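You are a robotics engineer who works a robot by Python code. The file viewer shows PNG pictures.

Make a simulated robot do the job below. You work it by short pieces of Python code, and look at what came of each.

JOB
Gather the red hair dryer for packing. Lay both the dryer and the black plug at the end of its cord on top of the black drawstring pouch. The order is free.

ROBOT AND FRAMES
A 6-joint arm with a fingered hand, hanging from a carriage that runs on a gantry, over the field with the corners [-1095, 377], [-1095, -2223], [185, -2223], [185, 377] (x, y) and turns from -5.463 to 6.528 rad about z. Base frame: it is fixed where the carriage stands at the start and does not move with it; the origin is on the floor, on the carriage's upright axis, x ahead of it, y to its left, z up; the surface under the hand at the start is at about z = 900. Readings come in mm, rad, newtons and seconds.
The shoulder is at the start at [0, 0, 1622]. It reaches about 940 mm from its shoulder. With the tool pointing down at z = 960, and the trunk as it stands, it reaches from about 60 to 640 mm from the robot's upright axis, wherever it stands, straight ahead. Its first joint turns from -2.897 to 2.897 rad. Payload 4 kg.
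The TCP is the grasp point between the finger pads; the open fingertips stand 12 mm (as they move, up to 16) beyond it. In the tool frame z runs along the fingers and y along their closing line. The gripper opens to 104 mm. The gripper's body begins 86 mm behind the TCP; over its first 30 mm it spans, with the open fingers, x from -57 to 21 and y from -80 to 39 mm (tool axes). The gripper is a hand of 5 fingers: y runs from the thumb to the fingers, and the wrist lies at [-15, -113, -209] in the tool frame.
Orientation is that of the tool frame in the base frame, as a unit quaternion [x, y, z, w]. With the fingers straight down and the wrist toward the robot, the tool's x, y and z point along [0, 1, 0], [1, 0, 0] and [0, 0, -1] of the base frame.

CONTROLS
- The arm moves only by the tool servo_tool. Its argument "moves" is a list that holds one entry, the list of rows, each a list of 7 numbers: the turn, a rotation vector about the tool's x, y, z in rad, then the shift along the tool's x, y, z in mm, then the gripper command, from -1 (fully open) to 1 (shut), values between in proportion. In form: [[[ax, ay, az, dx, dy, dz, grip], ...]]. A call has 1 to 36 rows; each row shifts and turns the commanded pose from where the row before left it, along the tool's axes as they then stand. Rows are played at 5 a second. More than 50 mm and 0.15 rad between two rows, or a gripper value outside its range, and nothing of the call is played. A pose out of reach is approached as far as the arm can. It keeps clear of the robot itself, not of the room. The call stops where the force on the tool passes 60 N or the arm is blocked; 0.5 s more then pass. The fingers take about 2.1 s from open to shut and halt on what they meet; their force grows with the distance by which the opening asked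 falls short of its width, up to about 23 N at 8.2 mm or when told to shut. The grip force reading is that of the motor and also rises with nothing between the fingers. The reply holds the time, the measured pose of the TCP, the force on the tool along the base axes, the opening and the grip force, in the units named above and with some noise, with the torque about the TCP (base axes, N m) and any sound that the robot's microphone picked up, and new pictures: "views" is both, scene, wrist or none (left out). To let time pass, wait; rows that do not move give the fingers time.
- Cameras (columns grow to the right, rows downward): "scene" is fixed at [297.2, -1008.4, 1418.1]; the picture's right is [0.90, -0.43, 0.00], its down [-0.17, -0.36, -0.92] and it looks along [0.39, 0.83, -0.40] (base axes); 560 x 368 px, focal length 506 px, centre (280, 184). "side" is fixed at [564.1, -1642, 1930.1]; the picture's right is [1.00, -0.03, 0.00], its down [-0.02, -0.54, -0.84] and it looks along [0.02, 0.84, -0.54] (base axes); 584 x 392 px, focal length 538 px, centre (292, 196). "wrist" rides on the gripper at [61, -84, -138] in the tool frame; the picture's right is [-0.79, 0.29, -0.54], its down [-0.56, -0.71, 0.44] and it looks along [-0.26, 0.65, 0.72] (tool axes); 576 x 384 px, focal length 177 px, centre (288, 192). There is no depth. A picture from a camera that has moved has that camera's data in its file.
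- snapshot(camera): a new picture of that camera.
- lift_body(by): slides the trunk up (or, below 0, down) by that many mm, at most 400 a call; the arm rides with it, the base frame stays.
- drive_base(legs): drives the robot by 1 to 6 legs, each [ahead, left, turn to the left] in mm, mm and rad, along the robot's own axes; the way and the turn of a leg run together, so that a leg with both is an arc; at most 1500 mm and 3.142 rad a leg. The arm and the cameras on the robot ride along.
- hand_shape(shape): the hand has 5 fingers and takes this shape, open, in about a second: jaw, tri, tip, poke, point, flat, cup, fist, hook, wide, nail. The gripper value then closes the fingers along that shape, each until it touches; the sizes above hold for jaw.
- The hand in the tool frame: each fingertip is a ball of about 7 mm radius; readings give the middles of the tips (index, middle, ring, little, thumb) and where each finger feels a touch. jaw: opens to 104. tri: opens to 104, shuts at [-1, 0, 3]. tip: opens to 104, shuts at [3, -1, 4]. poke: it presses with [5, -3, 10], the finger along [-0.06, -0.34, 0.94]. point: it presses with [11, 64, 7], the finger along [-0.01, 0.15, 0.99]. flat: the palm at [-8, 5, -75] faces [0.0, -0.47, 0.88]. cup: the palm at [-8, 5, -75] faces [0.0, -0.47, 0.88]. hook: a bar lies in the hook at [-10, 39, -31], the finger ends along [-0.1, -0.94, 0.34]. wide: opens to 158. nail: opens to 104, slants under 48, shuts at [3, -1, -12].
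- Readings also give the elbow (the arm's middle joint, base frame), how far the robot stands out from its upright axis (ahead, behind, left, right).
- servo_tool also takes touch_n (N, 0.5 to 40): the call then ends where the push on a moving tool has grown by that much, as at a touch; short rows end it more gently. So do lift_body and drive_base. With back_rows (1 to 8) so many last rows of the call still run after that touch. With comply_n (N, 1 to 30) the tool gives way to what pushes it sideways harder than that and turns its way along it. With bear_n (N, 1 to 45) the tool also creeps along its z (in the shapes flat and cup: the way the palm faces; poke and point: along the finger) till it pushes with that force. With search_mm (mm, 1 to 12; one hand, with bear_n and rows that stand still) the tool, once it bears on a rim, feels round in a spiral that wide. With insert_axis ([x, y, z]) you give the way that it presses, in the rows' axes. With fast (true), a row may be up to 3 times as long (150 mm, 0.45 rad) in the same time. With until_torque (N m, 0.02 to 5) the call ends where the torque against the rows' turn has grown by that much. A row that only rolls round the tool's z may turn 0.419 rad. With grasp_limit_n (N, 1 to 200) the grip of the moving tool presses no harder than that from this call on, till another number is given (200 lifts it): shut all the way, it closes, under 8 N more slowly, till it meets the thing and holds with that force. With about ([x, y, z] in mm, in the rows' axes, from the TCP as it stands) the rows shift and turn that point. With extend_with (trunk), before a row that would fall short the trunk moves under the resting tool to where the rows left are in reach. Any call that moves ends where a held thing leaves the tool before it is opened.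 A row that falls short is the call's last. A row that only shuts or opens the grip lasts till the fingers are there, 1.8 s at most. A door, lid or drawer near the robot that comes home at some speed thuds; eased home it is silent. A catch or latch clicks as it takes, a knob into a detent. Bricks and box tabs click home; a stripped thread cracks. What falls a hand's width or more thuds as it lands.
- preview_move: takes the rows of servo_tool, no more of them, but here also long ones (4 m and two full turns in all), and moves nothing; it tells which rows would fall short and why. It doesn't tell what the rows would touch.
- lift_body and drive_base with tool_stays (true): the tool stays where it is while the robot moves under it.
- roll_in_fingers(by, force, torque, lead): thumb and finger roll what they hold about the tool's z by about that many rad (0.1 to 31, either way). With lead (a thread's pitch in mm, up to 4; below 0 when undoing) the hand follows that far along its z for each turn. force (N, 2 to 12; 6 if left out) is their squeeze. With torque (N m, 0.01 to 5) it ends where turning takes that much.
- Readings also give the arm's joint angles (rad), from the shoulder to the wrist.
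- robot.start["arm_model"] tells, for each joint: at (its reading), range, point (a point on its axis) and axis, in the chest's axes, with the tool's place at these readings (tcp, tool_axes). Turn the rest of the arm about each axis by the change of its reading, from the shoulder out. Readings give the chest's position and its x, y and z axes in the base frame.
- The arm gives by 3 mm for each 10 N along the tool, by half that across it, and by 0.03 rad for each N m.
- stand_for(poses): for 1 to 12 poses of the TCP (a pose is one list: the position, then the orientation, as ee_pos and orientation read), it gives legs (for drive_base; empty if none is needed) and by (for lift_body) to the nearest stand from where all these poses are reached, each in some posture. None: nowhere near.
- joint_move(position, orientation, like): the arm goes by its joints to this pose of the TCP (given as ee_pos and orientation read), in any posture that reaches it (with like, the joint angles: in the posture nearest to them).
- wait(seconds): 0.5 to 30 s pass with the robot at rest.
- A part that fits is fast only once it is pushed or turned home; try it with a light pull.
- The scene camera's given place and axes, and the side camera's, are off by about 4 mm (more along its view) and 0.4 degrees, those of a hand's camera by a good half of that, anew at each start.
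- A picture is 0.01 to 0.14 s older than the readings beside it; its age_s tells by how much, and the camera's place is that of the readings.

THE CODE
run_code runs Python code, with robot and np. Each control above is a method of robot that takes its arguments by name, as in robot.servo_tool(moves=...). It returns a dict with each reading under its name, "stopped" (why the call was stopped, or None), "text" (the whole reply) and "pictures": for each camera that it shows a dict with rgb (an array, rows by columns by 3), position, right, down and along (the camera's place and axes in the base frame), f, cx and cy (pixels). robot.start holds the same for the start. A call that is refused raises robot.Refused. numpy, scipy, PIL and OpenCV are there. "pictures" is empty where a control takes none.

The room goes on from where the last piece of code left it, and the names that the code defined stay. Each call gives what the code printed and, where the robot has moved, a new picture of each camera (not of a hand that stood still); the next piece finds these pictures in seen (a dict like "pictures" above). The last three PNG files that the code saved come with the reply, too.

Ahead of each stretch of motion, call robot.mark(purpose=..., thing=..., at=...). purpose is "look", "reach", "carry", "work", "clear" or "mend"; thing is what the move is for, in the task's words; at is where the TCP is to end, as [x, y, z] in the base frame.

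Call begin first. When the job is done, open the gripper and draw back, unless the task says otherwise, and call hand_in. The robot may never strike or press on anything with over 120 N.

Request:
begin()

```text
The code runs in /workdir/runs/start0.
time: 0.0
ee_pos: [497.0, -243.8, 1165.9]
orientation: [0.707, 0.707, 0.001, 0.0]
contact_force: [-1.2, -1.0, -0.4]
torque: [0.0, 0.03, 0.0]
gripper_width: 103.6
gripper_force: 0.1
shape: jaw
fingertips: [[10.7, 57.9, 2.8], [-9.8, 59.0, 3.6], [-31.2, 59.1, 0.1], [-55.5, 55.1, -17.7], [-0.1, -58.4, 1.7]]
joint angles: [0.761, 0.469, 0.0, 1.517, -1.391, -1.136, 0.723]
elbow: [147.3, -140.7, 1304.3]
trunk travel left (down, up): [-572.0, 26.0]
robot x, y, heading: [2.3, 1.0, -0.005]
stands out: [573.0, 100.0, 100.0, 368.0]
chest position: [0.4, 0.3, 1622.7]
chest axes: [[1.0, 0.0, 0.0], [0.0, 1.0, 0.0], [0.0, 0.0, 1.0]]
at 0 s; pictures: scene, wrist, side
```

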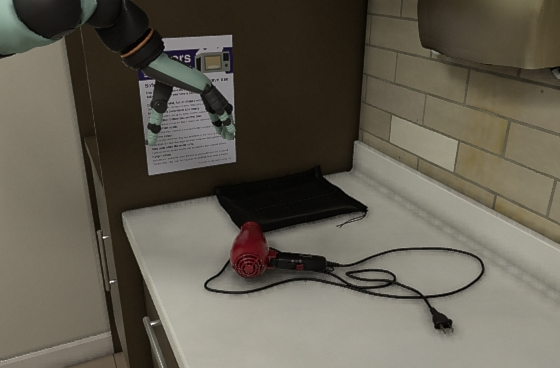

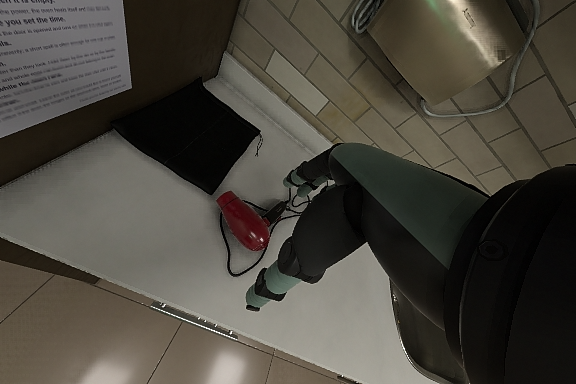

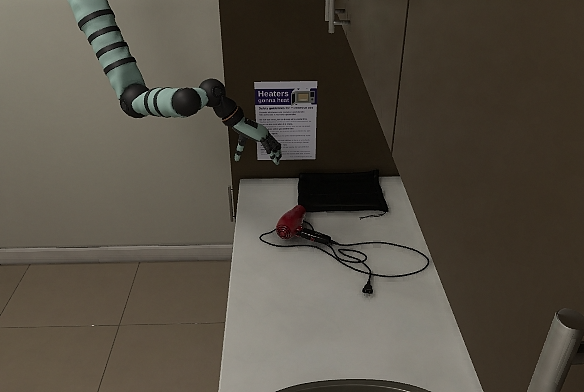

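```python
from PIL import Image
import cv2
print(robot.start.keys())
print(robot.start['arm_model'])
P=robot.start['pictures']
for k,v in P.items():
    print(k,{a:b for a,b in v.items() if a!='rgb'})
def crop(p,box,s,name,gamma=1.0):
    a=p['rgb'].astype(float)/255
    a=(a**gamma*255).astype(np.uint8)
    im=Image.fromarray(a).crop(box)
    im=im.resize((im.width*s,im.height*s),Image.BICUBIC)
    im.save(name)
crop(P['scene'],(190,150,500,350),4,'a.png',0.6)
crop(P['side'],(240,160,440,310),6,'b.png',0.6)
crop(P['wrist'],(100,60,340,300),5,'c.png',0.6)
```

```text
dict_keys(['stopped', 'text', 'time', 'ee_pos', 'orientation', 'contact_force', 'torque', 'gripper_width', 'gripper_force', 'shape', 'fingertips', 'joint angles', 'elbow', 'trunk travel left (down, up)', 'robot x, y, heading', 'stands out', 'chest position', 'chest axes', 'pictures', 'arm_model'])
{'at': [0.76114, 0.46984, 0.0, 1.51739, -1.39103, -1.13534, 0.72274], 'range': [[-2.86234, 2.86234], [-1.15192, 2.16421], [0.0, 0.0], [0.03491, 2.56563], [-1.46608, 1.46608], [-2.00713, 2.00713], [-3.00197, 3.00197]], 'point': [[0.0, 0.0, 102.8], [0.0, 0.0, 0.0], [37.0, -35.2, -100.5], [147.5, -140.5, -318.2], [321.3, -306.1, -253.0], [383.6, -259.2, -247.3], [425.7, -259.2, -303.2]], 'axis': [[0.0, 0.0, -1.0], [-0.6897, -0.7241, 0.0], [0.0, 0.0, 0.0], [-0.6897, -0.7241, 0.0], [0.293, -0.2791, -0.9145], [0.5282, -0.75, 0.3981], [0.6018, -0.0001, -0.7987]], 'slides': [False, False, False, False, False, False, False], 'tcp': [497.1, -244.2, -456.5], 'tool_axes': [[0.0001, 1.0, 0.0], [1.0, -0.0001, 0.0], [0.0, 0.0, -1.0]]}
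scene {'position': array([  297.2, -1008.4,  1418.1]), 'right': array([ 0.9047, -0.4259,  0.    ]), 'down': array([-0.1692, -0.3594, -0.9177]), 'along': array([ 0.3909,  0.8303, -0.3972]), 'f': 505.5, 'cx': 280.0, 'cy': 184.0, 'age_s': 0.067}
wrist {'position': array([ 413.7, -182.9, 1304.6]), 'right': array([ 0.2888, -0.7888,  0.5426]), 'down': array([-0.7067, -0.558 , -0.435 ]), 'along': array([ 0.6459, -0.2579, -0.7186]), 'f': 176.6, 'cx': 288.0, 'cy': 192.0, 'age_s': 0.042}
side {'position': array([  564.1, -1642. ,  1930.1]), 'right': array([ 0.9996, -0.0291,  0.    ]), 'down': array([-0.0157, -0.5404, -0.8413]), 'along': array([ 0.0245,  0.8409, -0.5406]), 'f': 538.5, 'cx': 292.0, 'cy': 196.0, 'age_s': 0.072}
at 0 s; pictures: a.png, b.png, c.png
```

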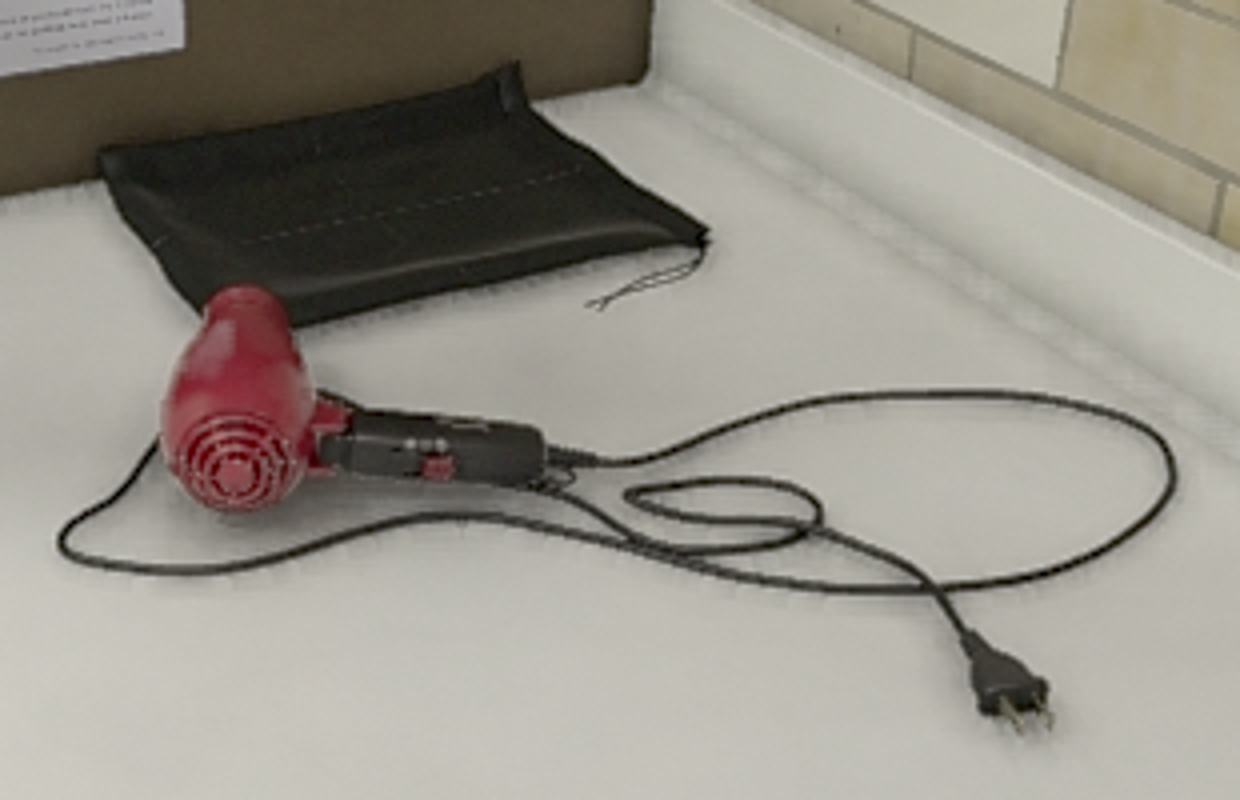

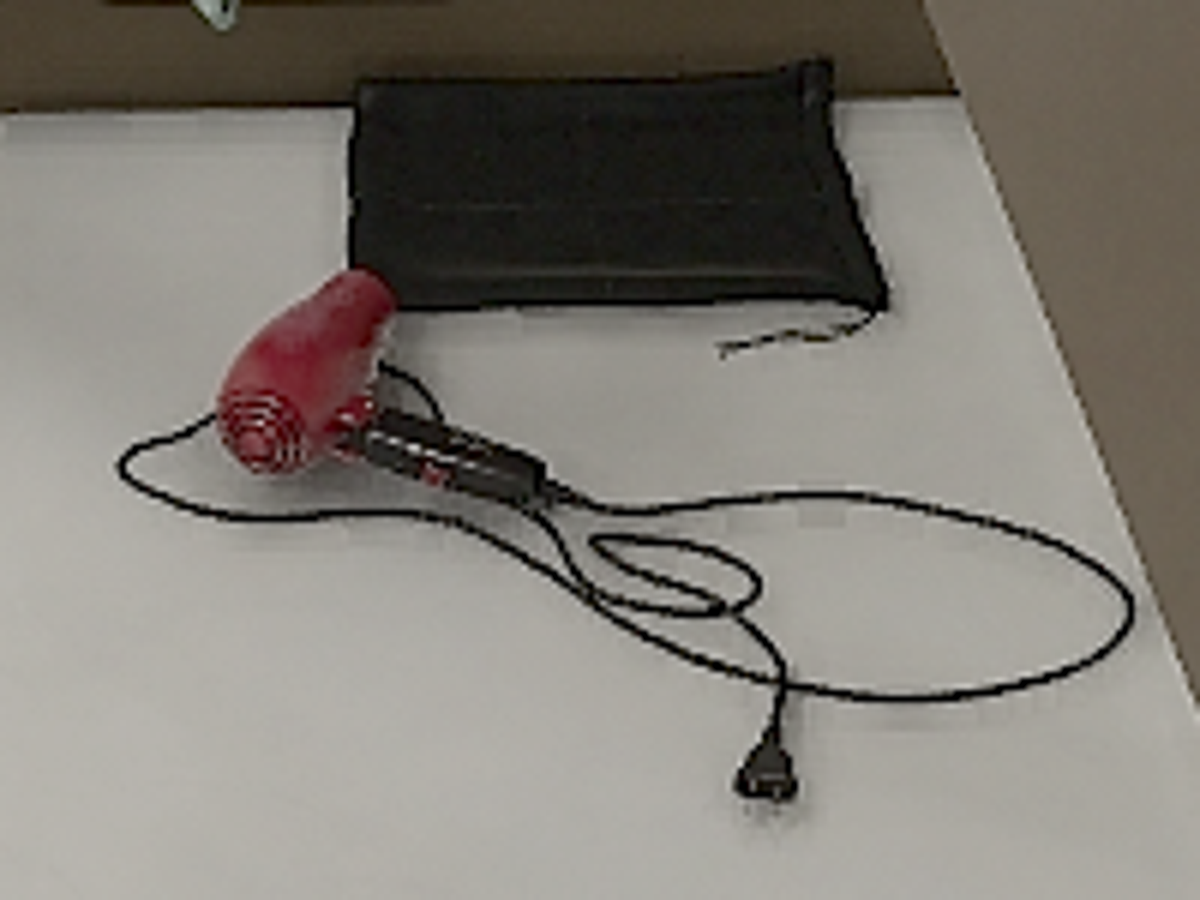

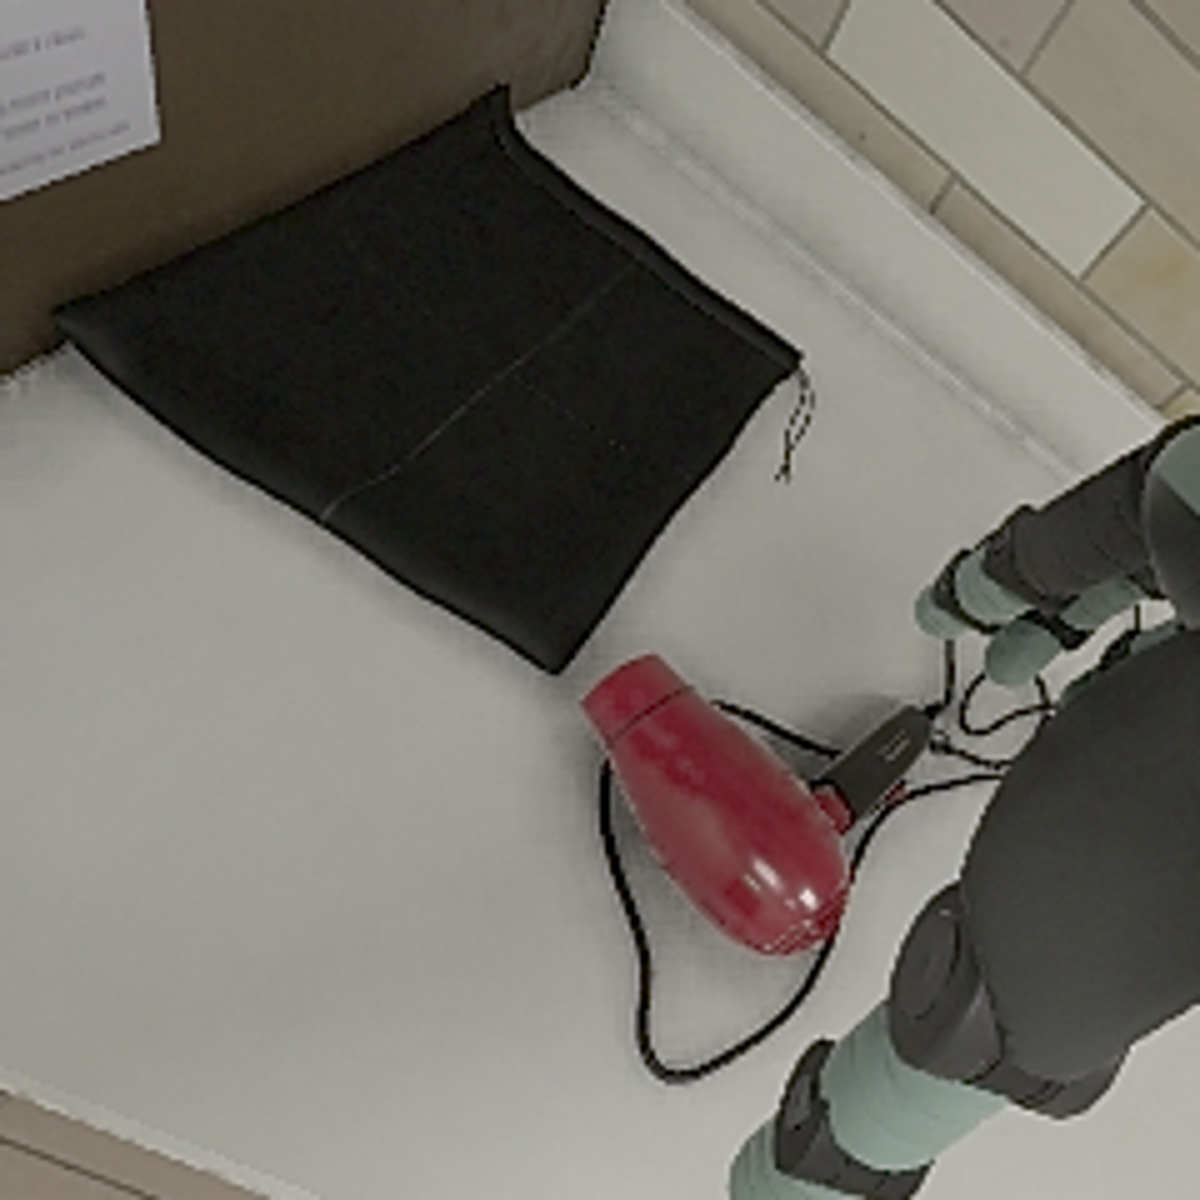

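```python
def ray(p,u,v):
    d=p['along']+p['right']*(u-p['cx'])/p['f']+p['down']*(v-p['cy'])/p['f']
    return np.array(p['position'],float),d/np.linalg.norm(d)
def tri(rays):
    A=np.zeros((3,3));b=np.zeros(3)
    for o,d in rays:
        M=np.eye(3)-np.outer(d,d);A+=M;b+=M@o
    x=np.linalg.solve(A,b)
    return x,[round(float(np.linalg.norm(np.cross(x-o,d))),1) for o,d in rays]
def onz(r,z):
    o,d=r;return o+d*(z-o[2])/d[2]
def proj(p,X):
    X=np.asarray(X,float)-p['position']
    z=X@p['along']
    return np.stack([p['cx']+p['f']*(X@p['right'])/z,p['cy']+p['f']*(X@p['down'])/z],-1)
S=lambda u,v:ray(P['scene'],190+u/4,150+v/4)
D=lambda u,v:ray(P['side'],240+u/6,160+v/6)
W=lambda u,v:ray(P['wrist'],100+u/5,60+v/5)
np.set_printoptions(precision=1,suppress=True)
pts={'pouch far left':[S(100,150),D(358,82),W(52,318)],
'pouch far right':[S(518,62),D(830,62),W(505,86)],
'pouch near right':[S(708,236),D(887,300),W(802,358)],
'pouch near left':[D(352,312),W(556,674)],
'string end':[S(597,305),D(722,352),W(783,477)],
'grille centre':[S(234,474),D(258,444)],
'switch':[S(438,466),D(433,476),W(897,795)],
'handle end':[S(548,456),D(545,490),W(932,712)],
'plug neck':[S(968,635),D(775,730)],
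'plug face':[S(1015,700),D(766,788)],
'cord cross':[S(935,588),D(783,685)],
'cord left':[S(63,545),D(122,467),W(672,1078)],
}
for k,r in pts.items(): print(k,*tri(r))
def top(p,z,name,x0=400,x1=1100,y0=-600,y1=200,s=1.5,gamma=0.6):
    xs=np.arange(x0,x1,1/s);ys=np.arange(y1,y0,-1/s)
    X,Y=np.meshgrid(xs,ys)
    uv=proj(p,np.stack([X,Y,np.full_like(X,z)],-1))-0.5
    im=cv2.remap(p['rgb'],uv[...,0].astype(np.float32),uv[...,1].astype(np.float32),cv2.INTER_CUBIC)
    im=((im/255.)**gamma*255).astype(np.uint8).copy()
    for x in range(int(np.ceil(x0/50))*50,x1,50):
        cv2.line(im,(int((x-x0)*s),0),(int((x-x0)*s),im.shape[0]),(0,150,255),1);cv2.putText(im,str(x),(int((x-x0)*s)+2,12),0,0.4,(255,255,0))
    for y in range(int(np.ceil(y0/50))*50,y1,50):
        cv2.line(im,(0,int((y1-y)*s)),(im.shape[1],int((y1-y)*s)),(0,150,255),1);cv2.putText(im,str(y),(2,int((y1-y)*s)-2),0,0.4,(255,255,0))
    Image.fromarray(im).save(name)
top(P['scene'],903,'a.png');top(P['side'],903,'b.png');top(P['wrist'],903,'c.png')
```

```text
pouch far left [639.2  86.4 916.1] [2.9, 3.9, 2.7]
pouch far right [932.7  84.9 926.5] [3.7, 3.2, 2.0]
pouch near right [ 928.7 -146.8  903.9] [4.3, 3.8, 1.8]
pouch near left [ 627.9 -150.4  905.2] [2.5, 2.5]
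string end [ 831.4 -182.7  896.7] [2.6, 2.9, 1.4]
grille centre [ 575.3 -285.4  917.7] [0.7, 0.7]
switch [ 660.8 -325.   923.1] [3.0, 3.7, 1.5]
handle end [ 719.6 -327.7  916.6] [6.5, 2.4, 4.6]
plug neck [ 816.7 -494.6  897.6] [1.3, 1.3]
plug face [ 806.6 -534.   897.1] [1.6, 1.6]
cord cross [ 825.2 -463.6  898.2] [1.4, 1.4]
cord left [ 498.2 -285.7  903.5] [3.7, 5.7, 2.5]
at 0 s; pictures: a.png, b.png, c.png
```

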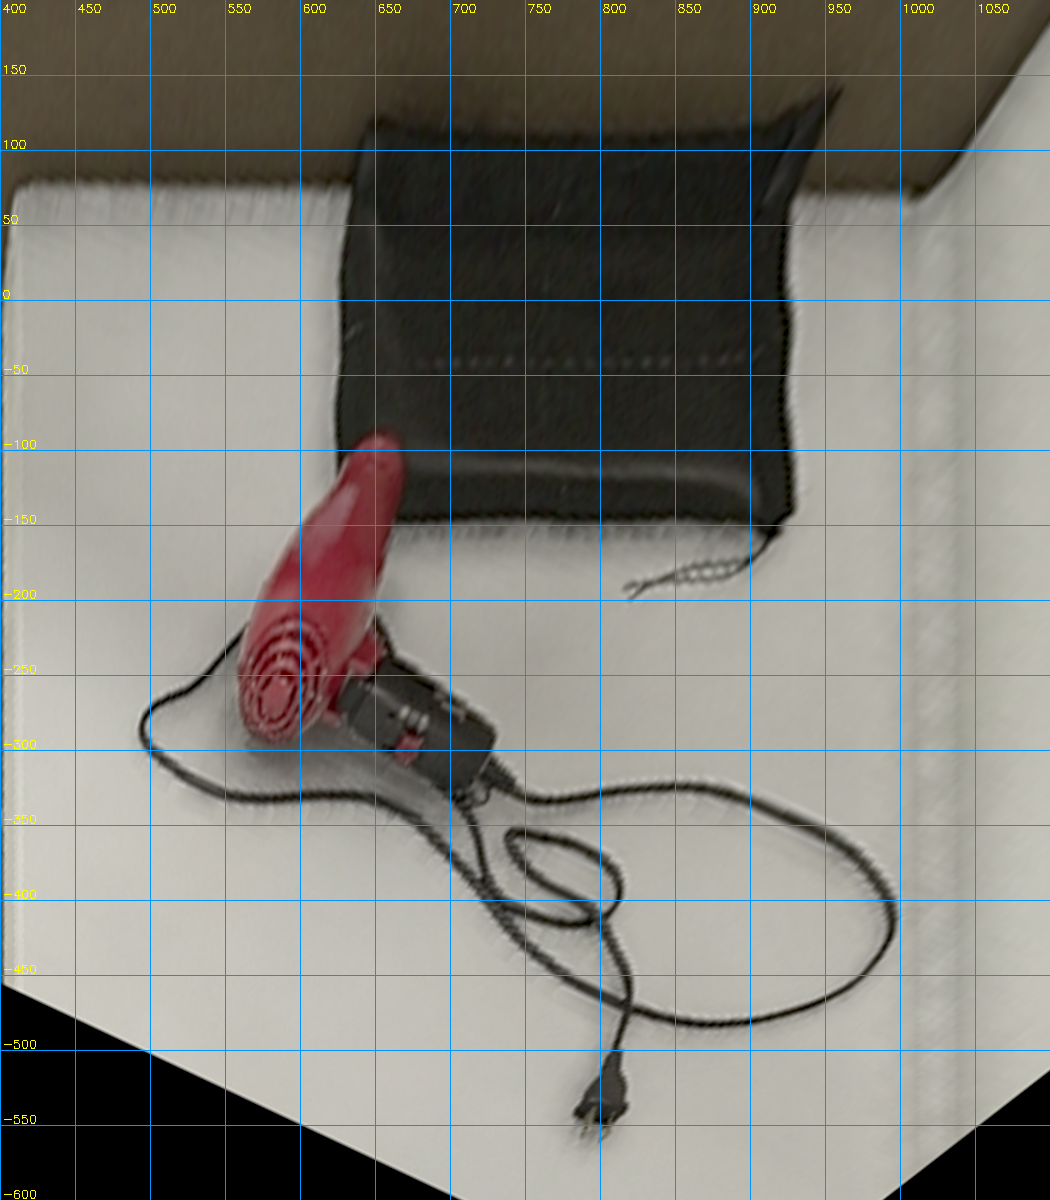

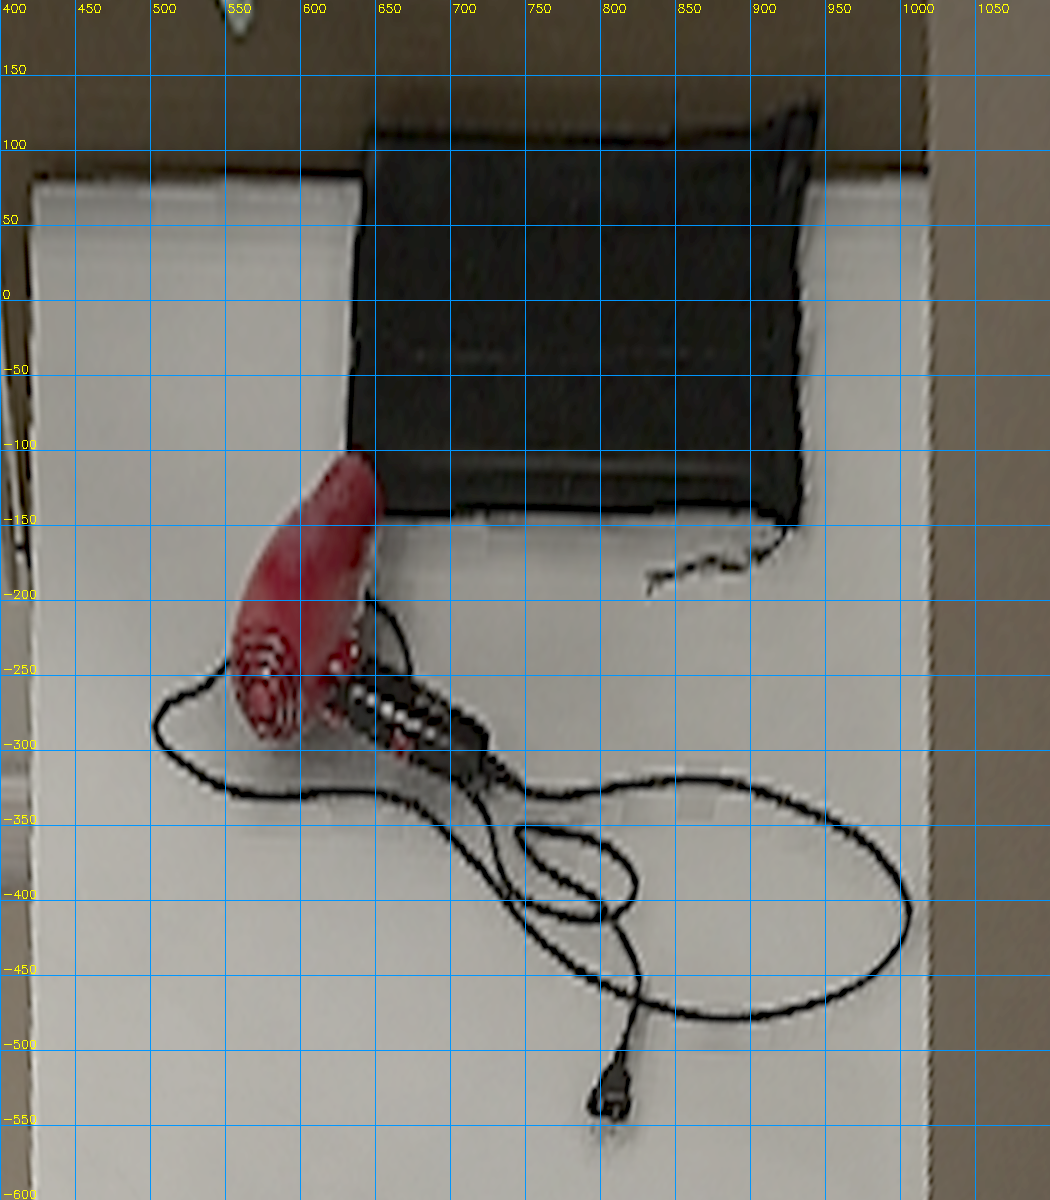

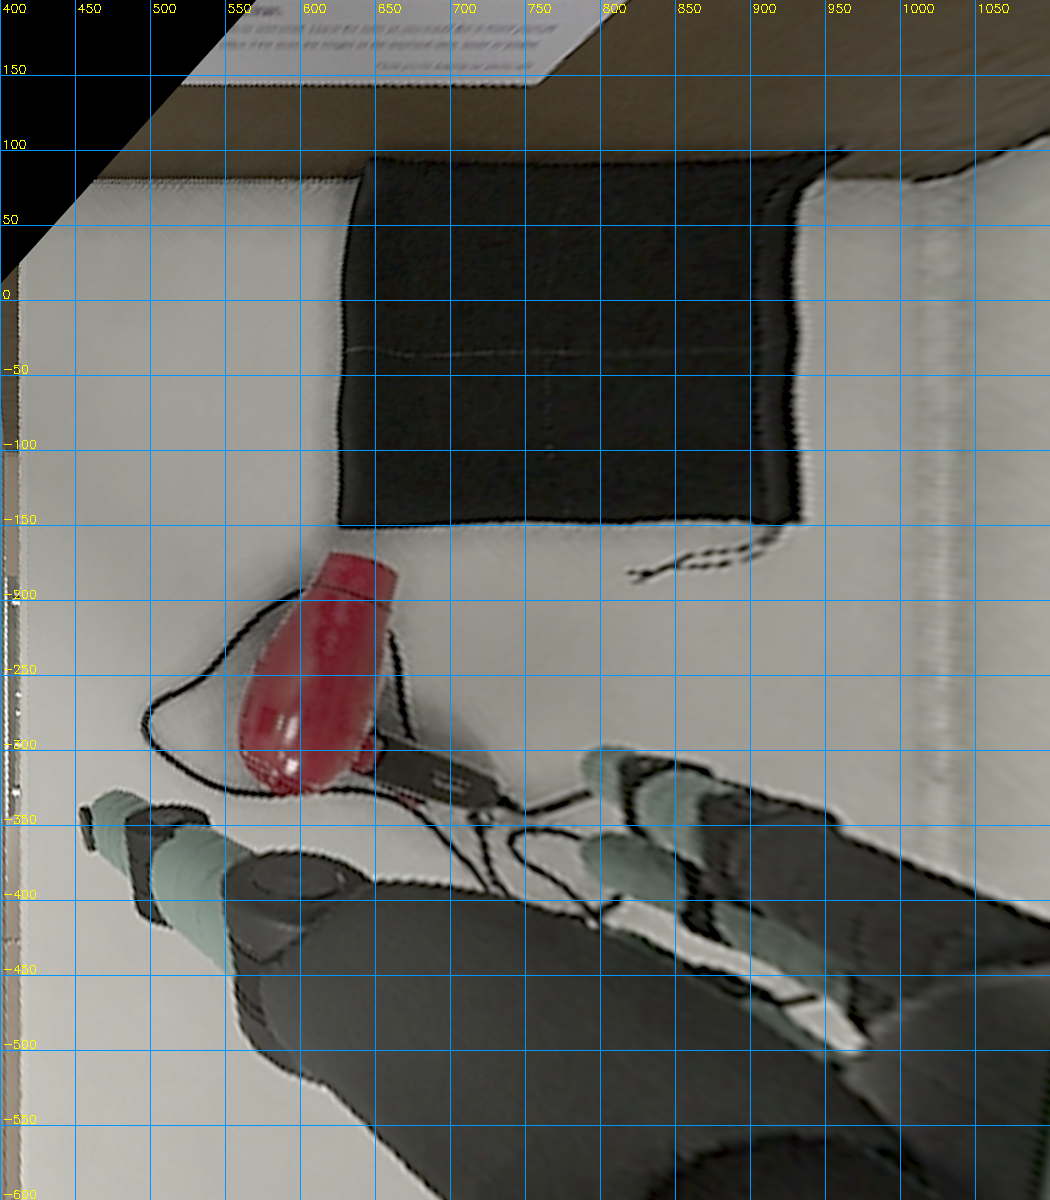

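```python
def avg(cam,n=6):
    L=[robot.snapshot(camera=cam)['pictures'][cam] for i in range(n)]
    p=dict(L[-1]);p['rgb']=np.mean([l['rgb'] for l in L],0).round().astype(np.uint8)
    return p
A={c:avg(c) for c in ['scene','side','wrist']}
crop(A['scene'],(215,210,355,300),9,'a.png',0.6)
crop(A['wrist'],(200,175,310,285),10,'b.png',0.6)
crop(A['side'],(0,0,584,392),2,'c.png',0.7)
print(A['wrist']['position'])
```

```text
[ 413.7 -182.9 1304.6]
at 0 s; pictures: a.png, b.png, c.png
```

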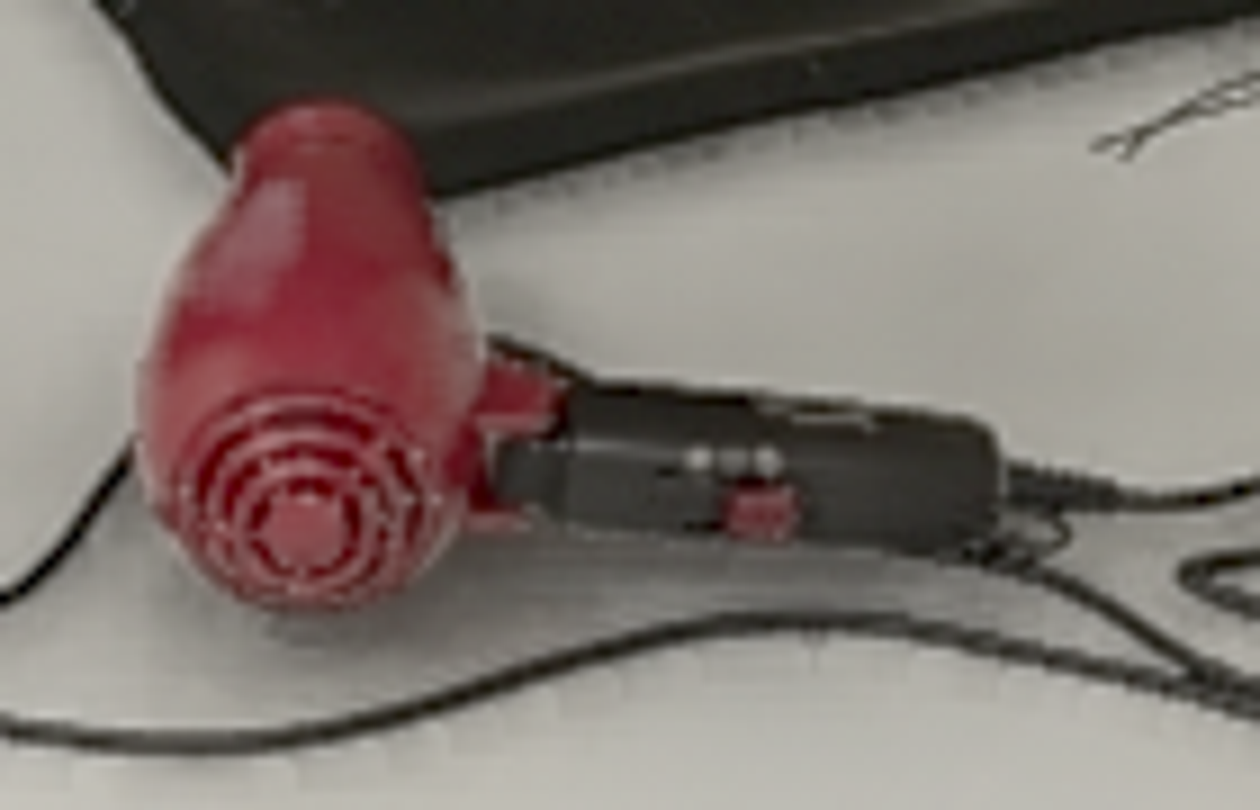

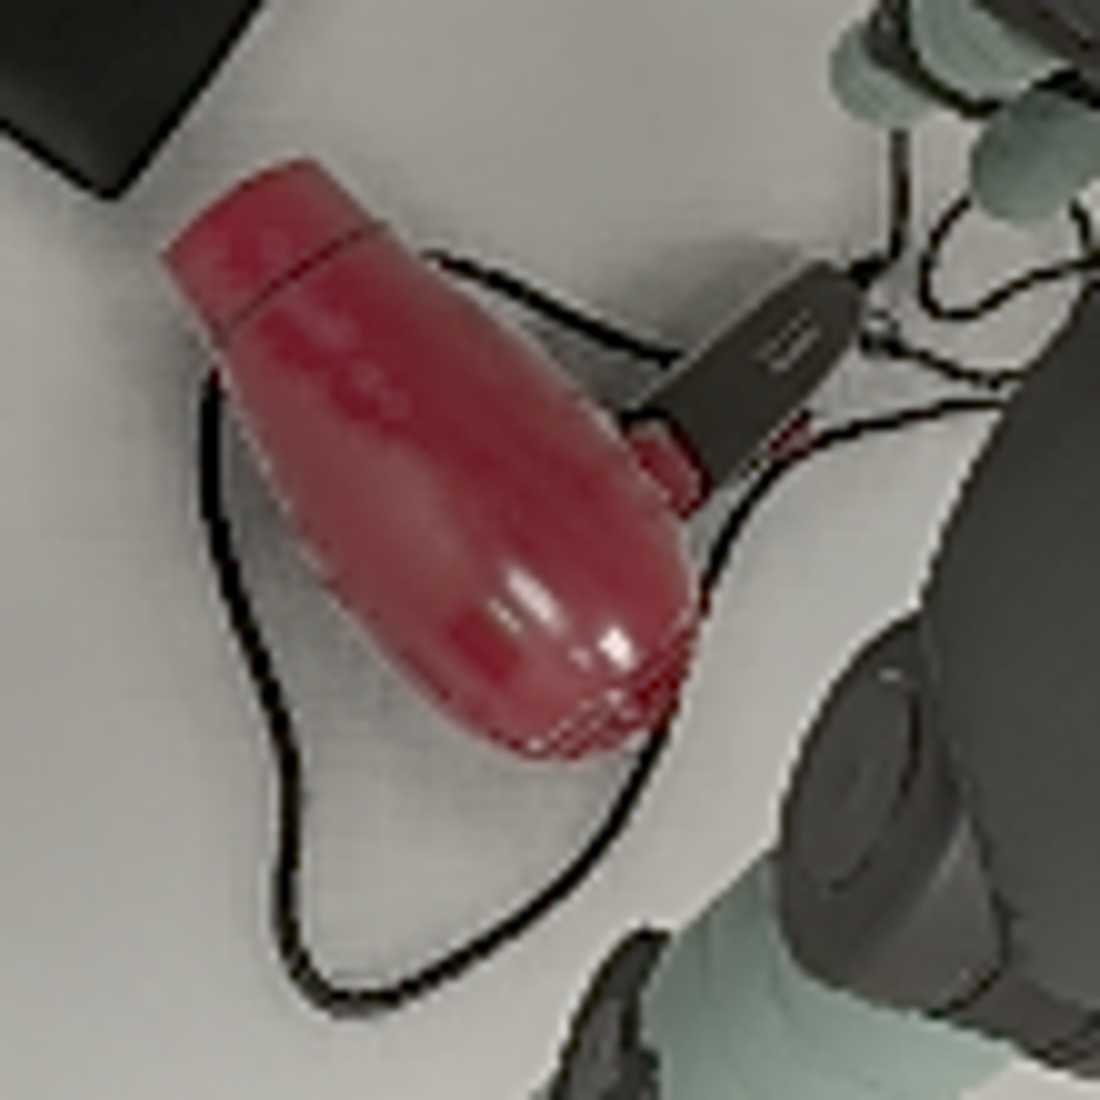

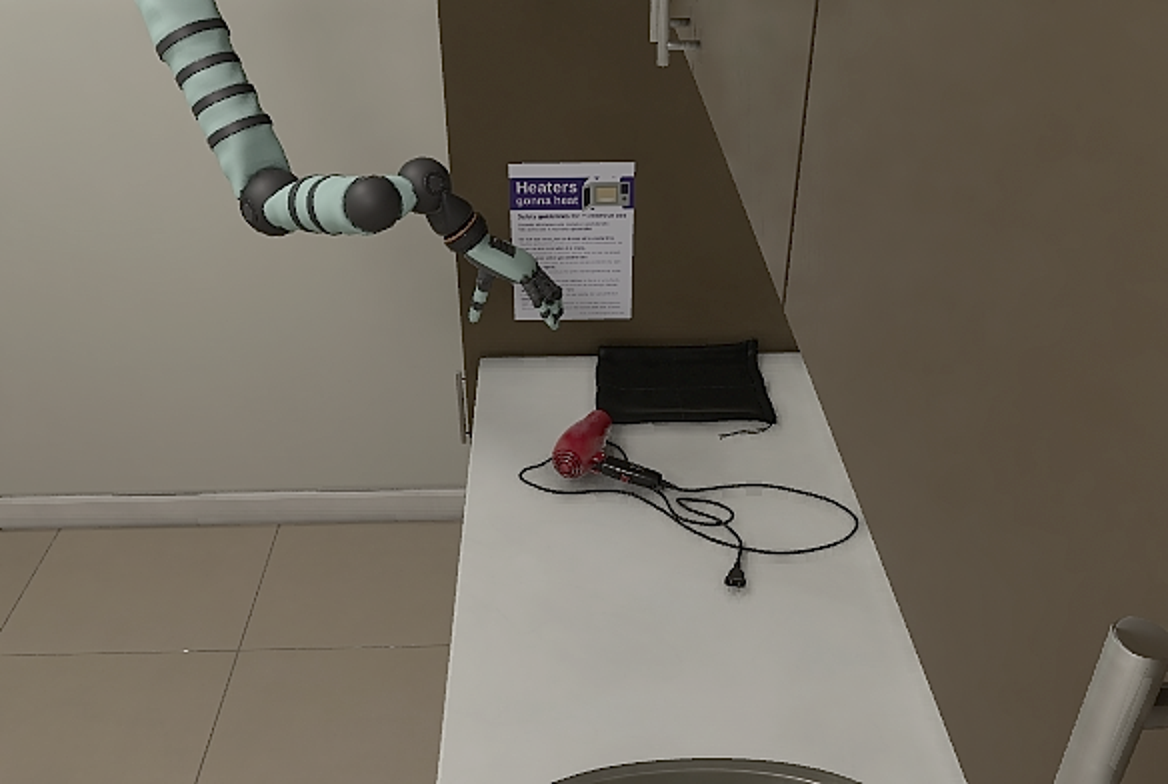

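```python
from scipy.spatial.transform import Rotation as R
from scipy.optimize import least_squares
def ony(r,y):
    o,d=r;return o+d*(y-o[1])/d[1]
print('upper cabinet corner',ony(ray(A['side'],686/2,55/2),82))
crop(A['scene'],(0,0,560,368),2,'a.png',0.7)
crop(A['wrist'],(0,0,576,384),2,'b.png',0.7)
crop(A['scene'],(130,20,250,190),6,'c.png',0.7)
```

```text
upper cabinet corner [ 776.5   82.  1455.4]
at 0 s; pictures: a.png, b.png, c.png
```

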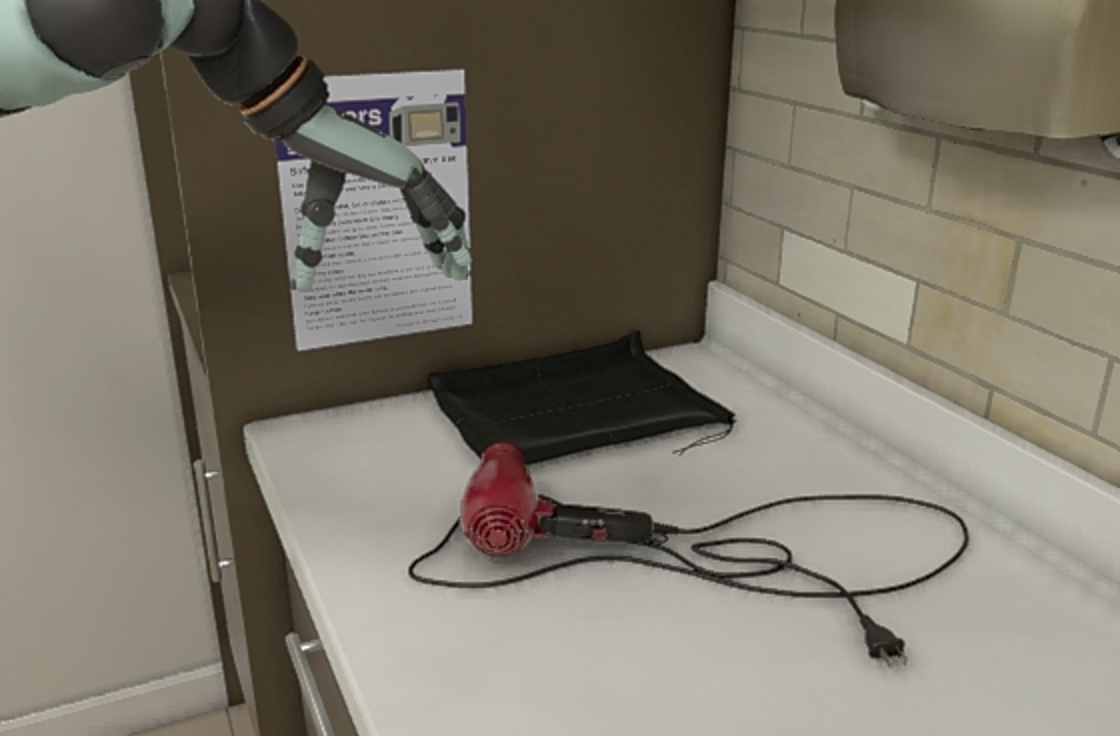

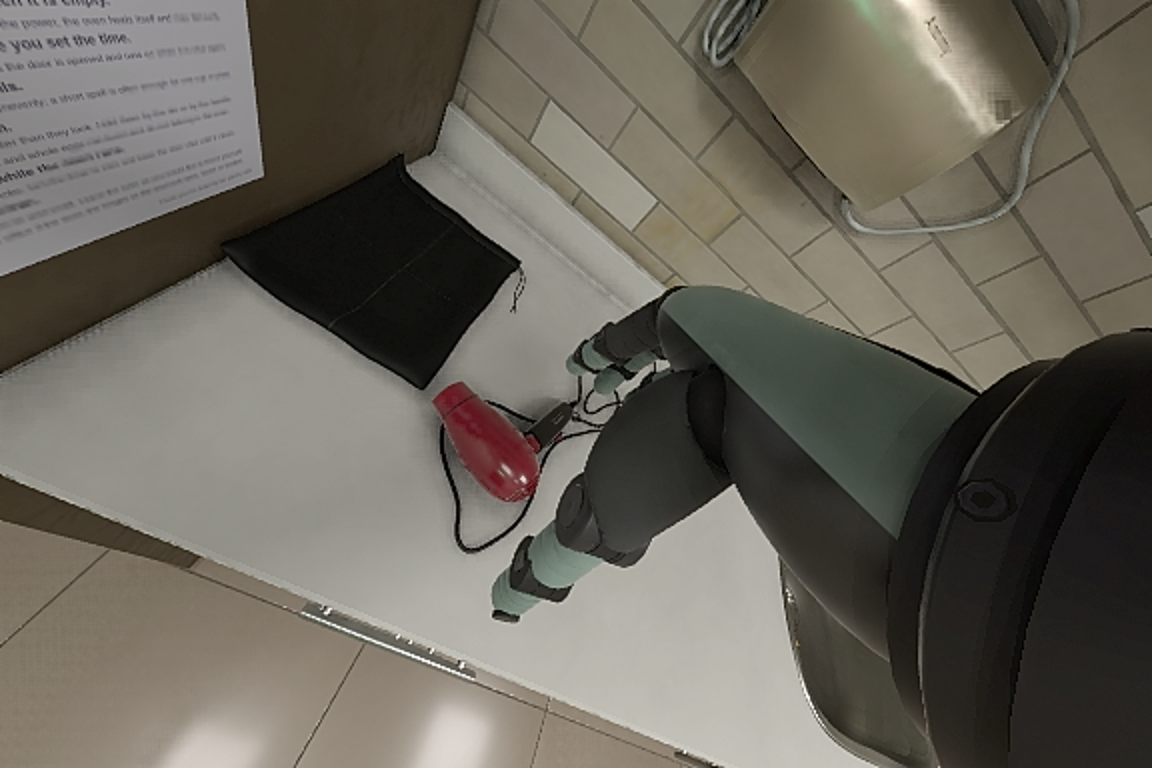

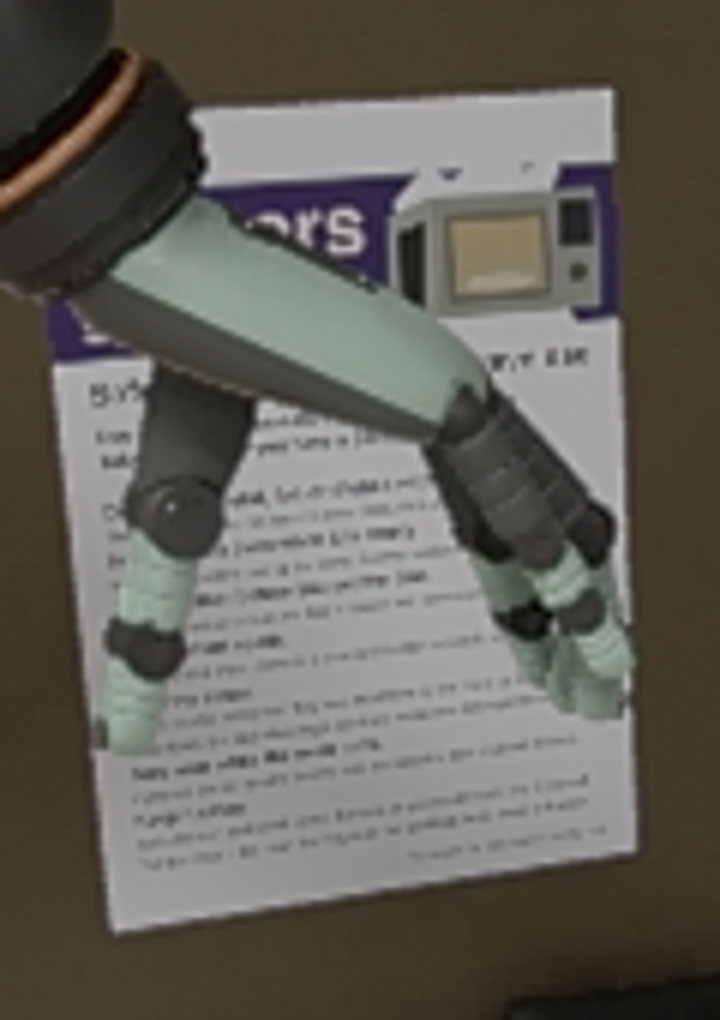

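```python
def h(*a): return np.array(a)/2
sc=lambda u,v:np.array([190+u/4,150+v/4]); sd=lambda u,v:np.array([240+u/6,160+v/6]); wr=lambda u,v:np.array([100+u/5,60+v/5])
obs=[({'scene':(236.2,161.8),'side':(316,159.3),'wrist':(131.6,88.5)},None),
({'scene':(148.7,175.7),'side':h(514,319)},None),
({'scene':(232.2,34.7),'side':h(635,162)},None),
({'scene':h(783,229),'wrist':h(551,99)},None),({'scene':h(917,283),'wrist':wr(1145,205)},None),({'scene':h(908,344),'wrist':wr(1083,277)},None),({'scene':h(779,279),'wrist':wr(828,50)},None),
({'scene':h(245,426),'side':h(480,359)},('z',899)),
({'scene':(151.7,140.8),'side':h(474,316)},('p',[438.6,-243.9,1164.2])),
({'scene':sc(100,150),'side':sd(358,82),'wrist':wr(52,318)},None),
({'scene':sc(518,62),'side':sd(830,62),'wrist':wr(505,86)},None),
({'scene':sc(597,305),'side':sd(722,352),'wrist':wr(783,477)},('z',901)),
({'scene':sc(935,588),'side':sd(783,685)},('z',905)),
({'scene':sc(438,466),'side':sd(433,476),'wrist':wr(897,795)},None),
({'scene':sc(628,495),'side':sd(592,542)},('z',904)),
({'scene':sc(815,525),'side':sd(728,607)},('z',906)),
]
cams=['scene','side','wrist']
def adj(p,q):
    p=dict(p);Rm=R.from_rotvec(q[3:]).as_matrix()
    p['position']=p['position']+q[:3]
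    for k in ['right','down','along']:p[k]=Rm@p[k]
    return p
X0=[tri([ray(A[c],*uv) for c,uv in o.items()])[0] for o,_ in obs]
def res(x):
    C={c:adj(A[c],x[6*i:6*i+6]) for i,c in enumerate(cams)}
    r=[]
    for i,c in enumerate(cams):
        s=0.6 if c=='wrist' else 1
        r+=list(x[6*i:6*i+3]/(3.5*s))+list(x[6*i+3:6*i+6]/(0.006*s))
    for j,(o,k) in enumerate(obs):
        X=x[18+3*j:21+3*j]
        for c,uv in o.items(): r+=list((proj(C[c],X)-np.array(uv))/0.5)
        if k and k[0]=='z': r.append((X[2]-k[1])/2)
        if k and k[0]=='p': r+=list((X-k[1])/2)
    return np.array(r)
s=least_squares(res,np.r_[np.zeros(18),np.ravel(X0)],loss='soft_l1',x_scale=np.r_[np.tile([1,1,1,.002,.002,.002],3),np.ones(3*len(obs))])
Q={c:s.x[6*i:6*i+6] for i,c in enumerate(cams)}
print(s.cost,{c:(q[:3],np.degrees(q[3:]).round(2).tolist()) for c,q in Q.items()})
print(s.x[18:].reshape(-1,3))
C={c:adj(A[c],Q[c]) for c in cams}
# heater
print('heater',tri([ray(C['scene'],*h(845,92)),ray(C['wrist'],*h(735,62))]),tri([ray(C['scene'],*h(1075,137)),ray(C['wrist'],*h(862,212))]))
# barrel silhouettes
def redmask(p,box,s=6):
    im=cv2.resize(p['rgb'][box[1]:box[3],box[0]:box[2]],None,fx=s,fy=s,interpolation=cv2.INTER_CUBIC).astype(float)
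    m=((im[...,0]-im[...,1])>22).astype(np.uint8)
    m=cv2.morphologyEx(m,cv2.MORPH_CLOSE,np.ones((9,9),np.uint8))
    cs,_=cv2.findContours(m,cv2.RETR_EXTERNAL,cv2.CHAIN_APPROX_NONE)
    c=max(cs,key=cv2.contourArea)[:,0,:]
    return (c+0.5)/s+np.array(box[:2])
boxes={'scene':(215,210,355,300),'side':(260,195,345,255),'wrist':(200,175,310,285)}
sil={c:redmask(A[c],boxes[c])[::6] for c in cams}
ts=np.array([0,4,12,25,45,65,85,105,125,145])/145
from scipy.interpolate import PchipInterpolator
def barrel(x):
    a=x[:3];b=x[3:6];rr=PchipInterpolator(ts,x[6:16])
    t=np.linspace(0,1,40);ax=(b-a)/np.linalg.norm(b-a);e1=np.cross(ax,[0,0,1]);e1/=np.linalg.norm(e1);e2=np.cross(e1,ax)
    th=np.linspace(0,2*np.pi,48,endpoint=False)
    return a+t[:,None,None]*(b-a)+rr(t)[:,None,None]*(np.cos(th)[None,:,None]*e1+np.sin(th)[None,:,None]*e2)
from scipy.spatial import ConvexHull
def res2(x):
    B=barrel(x);r=[]
    for c in cams:
        uv=proj(C[c],B);d=np.full(len(sil[c]),1e9)
        for i in range(0,39,3):
            eq=ConvexHull(uv[i:i+4].reshape(-1,2)).equations
            d=np.minimum(d,(sil[c]@eq[:,:2].T+eq[:,2]).max(1))
        r+=list(d/0.5)
    r+=list((x[6:16]-x0[6:16])/6)
    return np.array(r)
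x0=np.r_[575,-305,935,620,-170,935,10,20,29,35,38,37,33,28,23,21.]
s2=least_squares(res2,x0,loss='cauchy',diff_step=1e-4)
xb=s2.x;print(xb,np.linalg.norm(xb[3:6]-xb[:3]),np.degrees(np.arctan2(xb[3]-xb[0],xb[4]-xb[1])))
ims=[]
for c in cams:
    b=boxes[c];sc_=7
    im=cv2.resize(((A[c]['rgb'][b[1]:b[3],b[0]:b[2]]/255.)**.6*255).astype(np.uint8),None,fx=sc_,fy=sc_,interpolation=cv2.INTER_CUBIC)
    for u in proj(C[c],barrel(xb)[::3]).reshape(-1,2): cv2.circle(im,tuple(((u-b[:2])*sc_).astype(int)),1,(0,255,0),-1)
    Image.fromarray(im).save(c+'.png')
```

```text
5.200286748494705 {'scene': (array([ 0.9,  0.4, -1.1]), [-0.04, -0.18, 0.01]), 'side': (array([ 0.2, -0.3,  0.1]), [-0.06, -0.02, 0.22]), 'wrist': (array([ 0.6, -0.4, -0.1]), [0.05, 0.02, -0.14])}
[[ 695.2   83.8  975.8]
 [ 481.5   80.9  977.7]
 [ 693.7   79.1 1277.1]
 [1044.5  -53.8 1089.9]
 [1047.2 -274.9 1088.1]
 [1046.7 -275.9 1022.3]
 [1045.   -54.  1025.8]
 [ 414.2   76.5  898.7]
 [ 437.6 -243.5 1165.1]
 [ 636.7   81.3  918.6]
 [ 927.6   78.6  930. ]
 [ 828.7 -185.8  899. ]
 [ 819.5 -472.5  905.3]
 [ 659.4 -326.4  923.6]
 [ 739.7 -358.3  904.7]
 [ 800.9 -414.7  906.3]]
heater (array([ 968.7, -225.2, 1275.2]), [1.3, 1.3]) (array([ 981.5, -474.5, 1273.9]), [1.1, 1.1])
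[ 567.2 -314.6  935.8  626.1 -177.3  929.9    6.9   15.9   23.4   30.7
   35.2   33.5   30.5   26.1   21.    20.5] 149.58146371172387 23.19178459845576
at 0 s; pictures: scene.png, side.png, wrist.png
```

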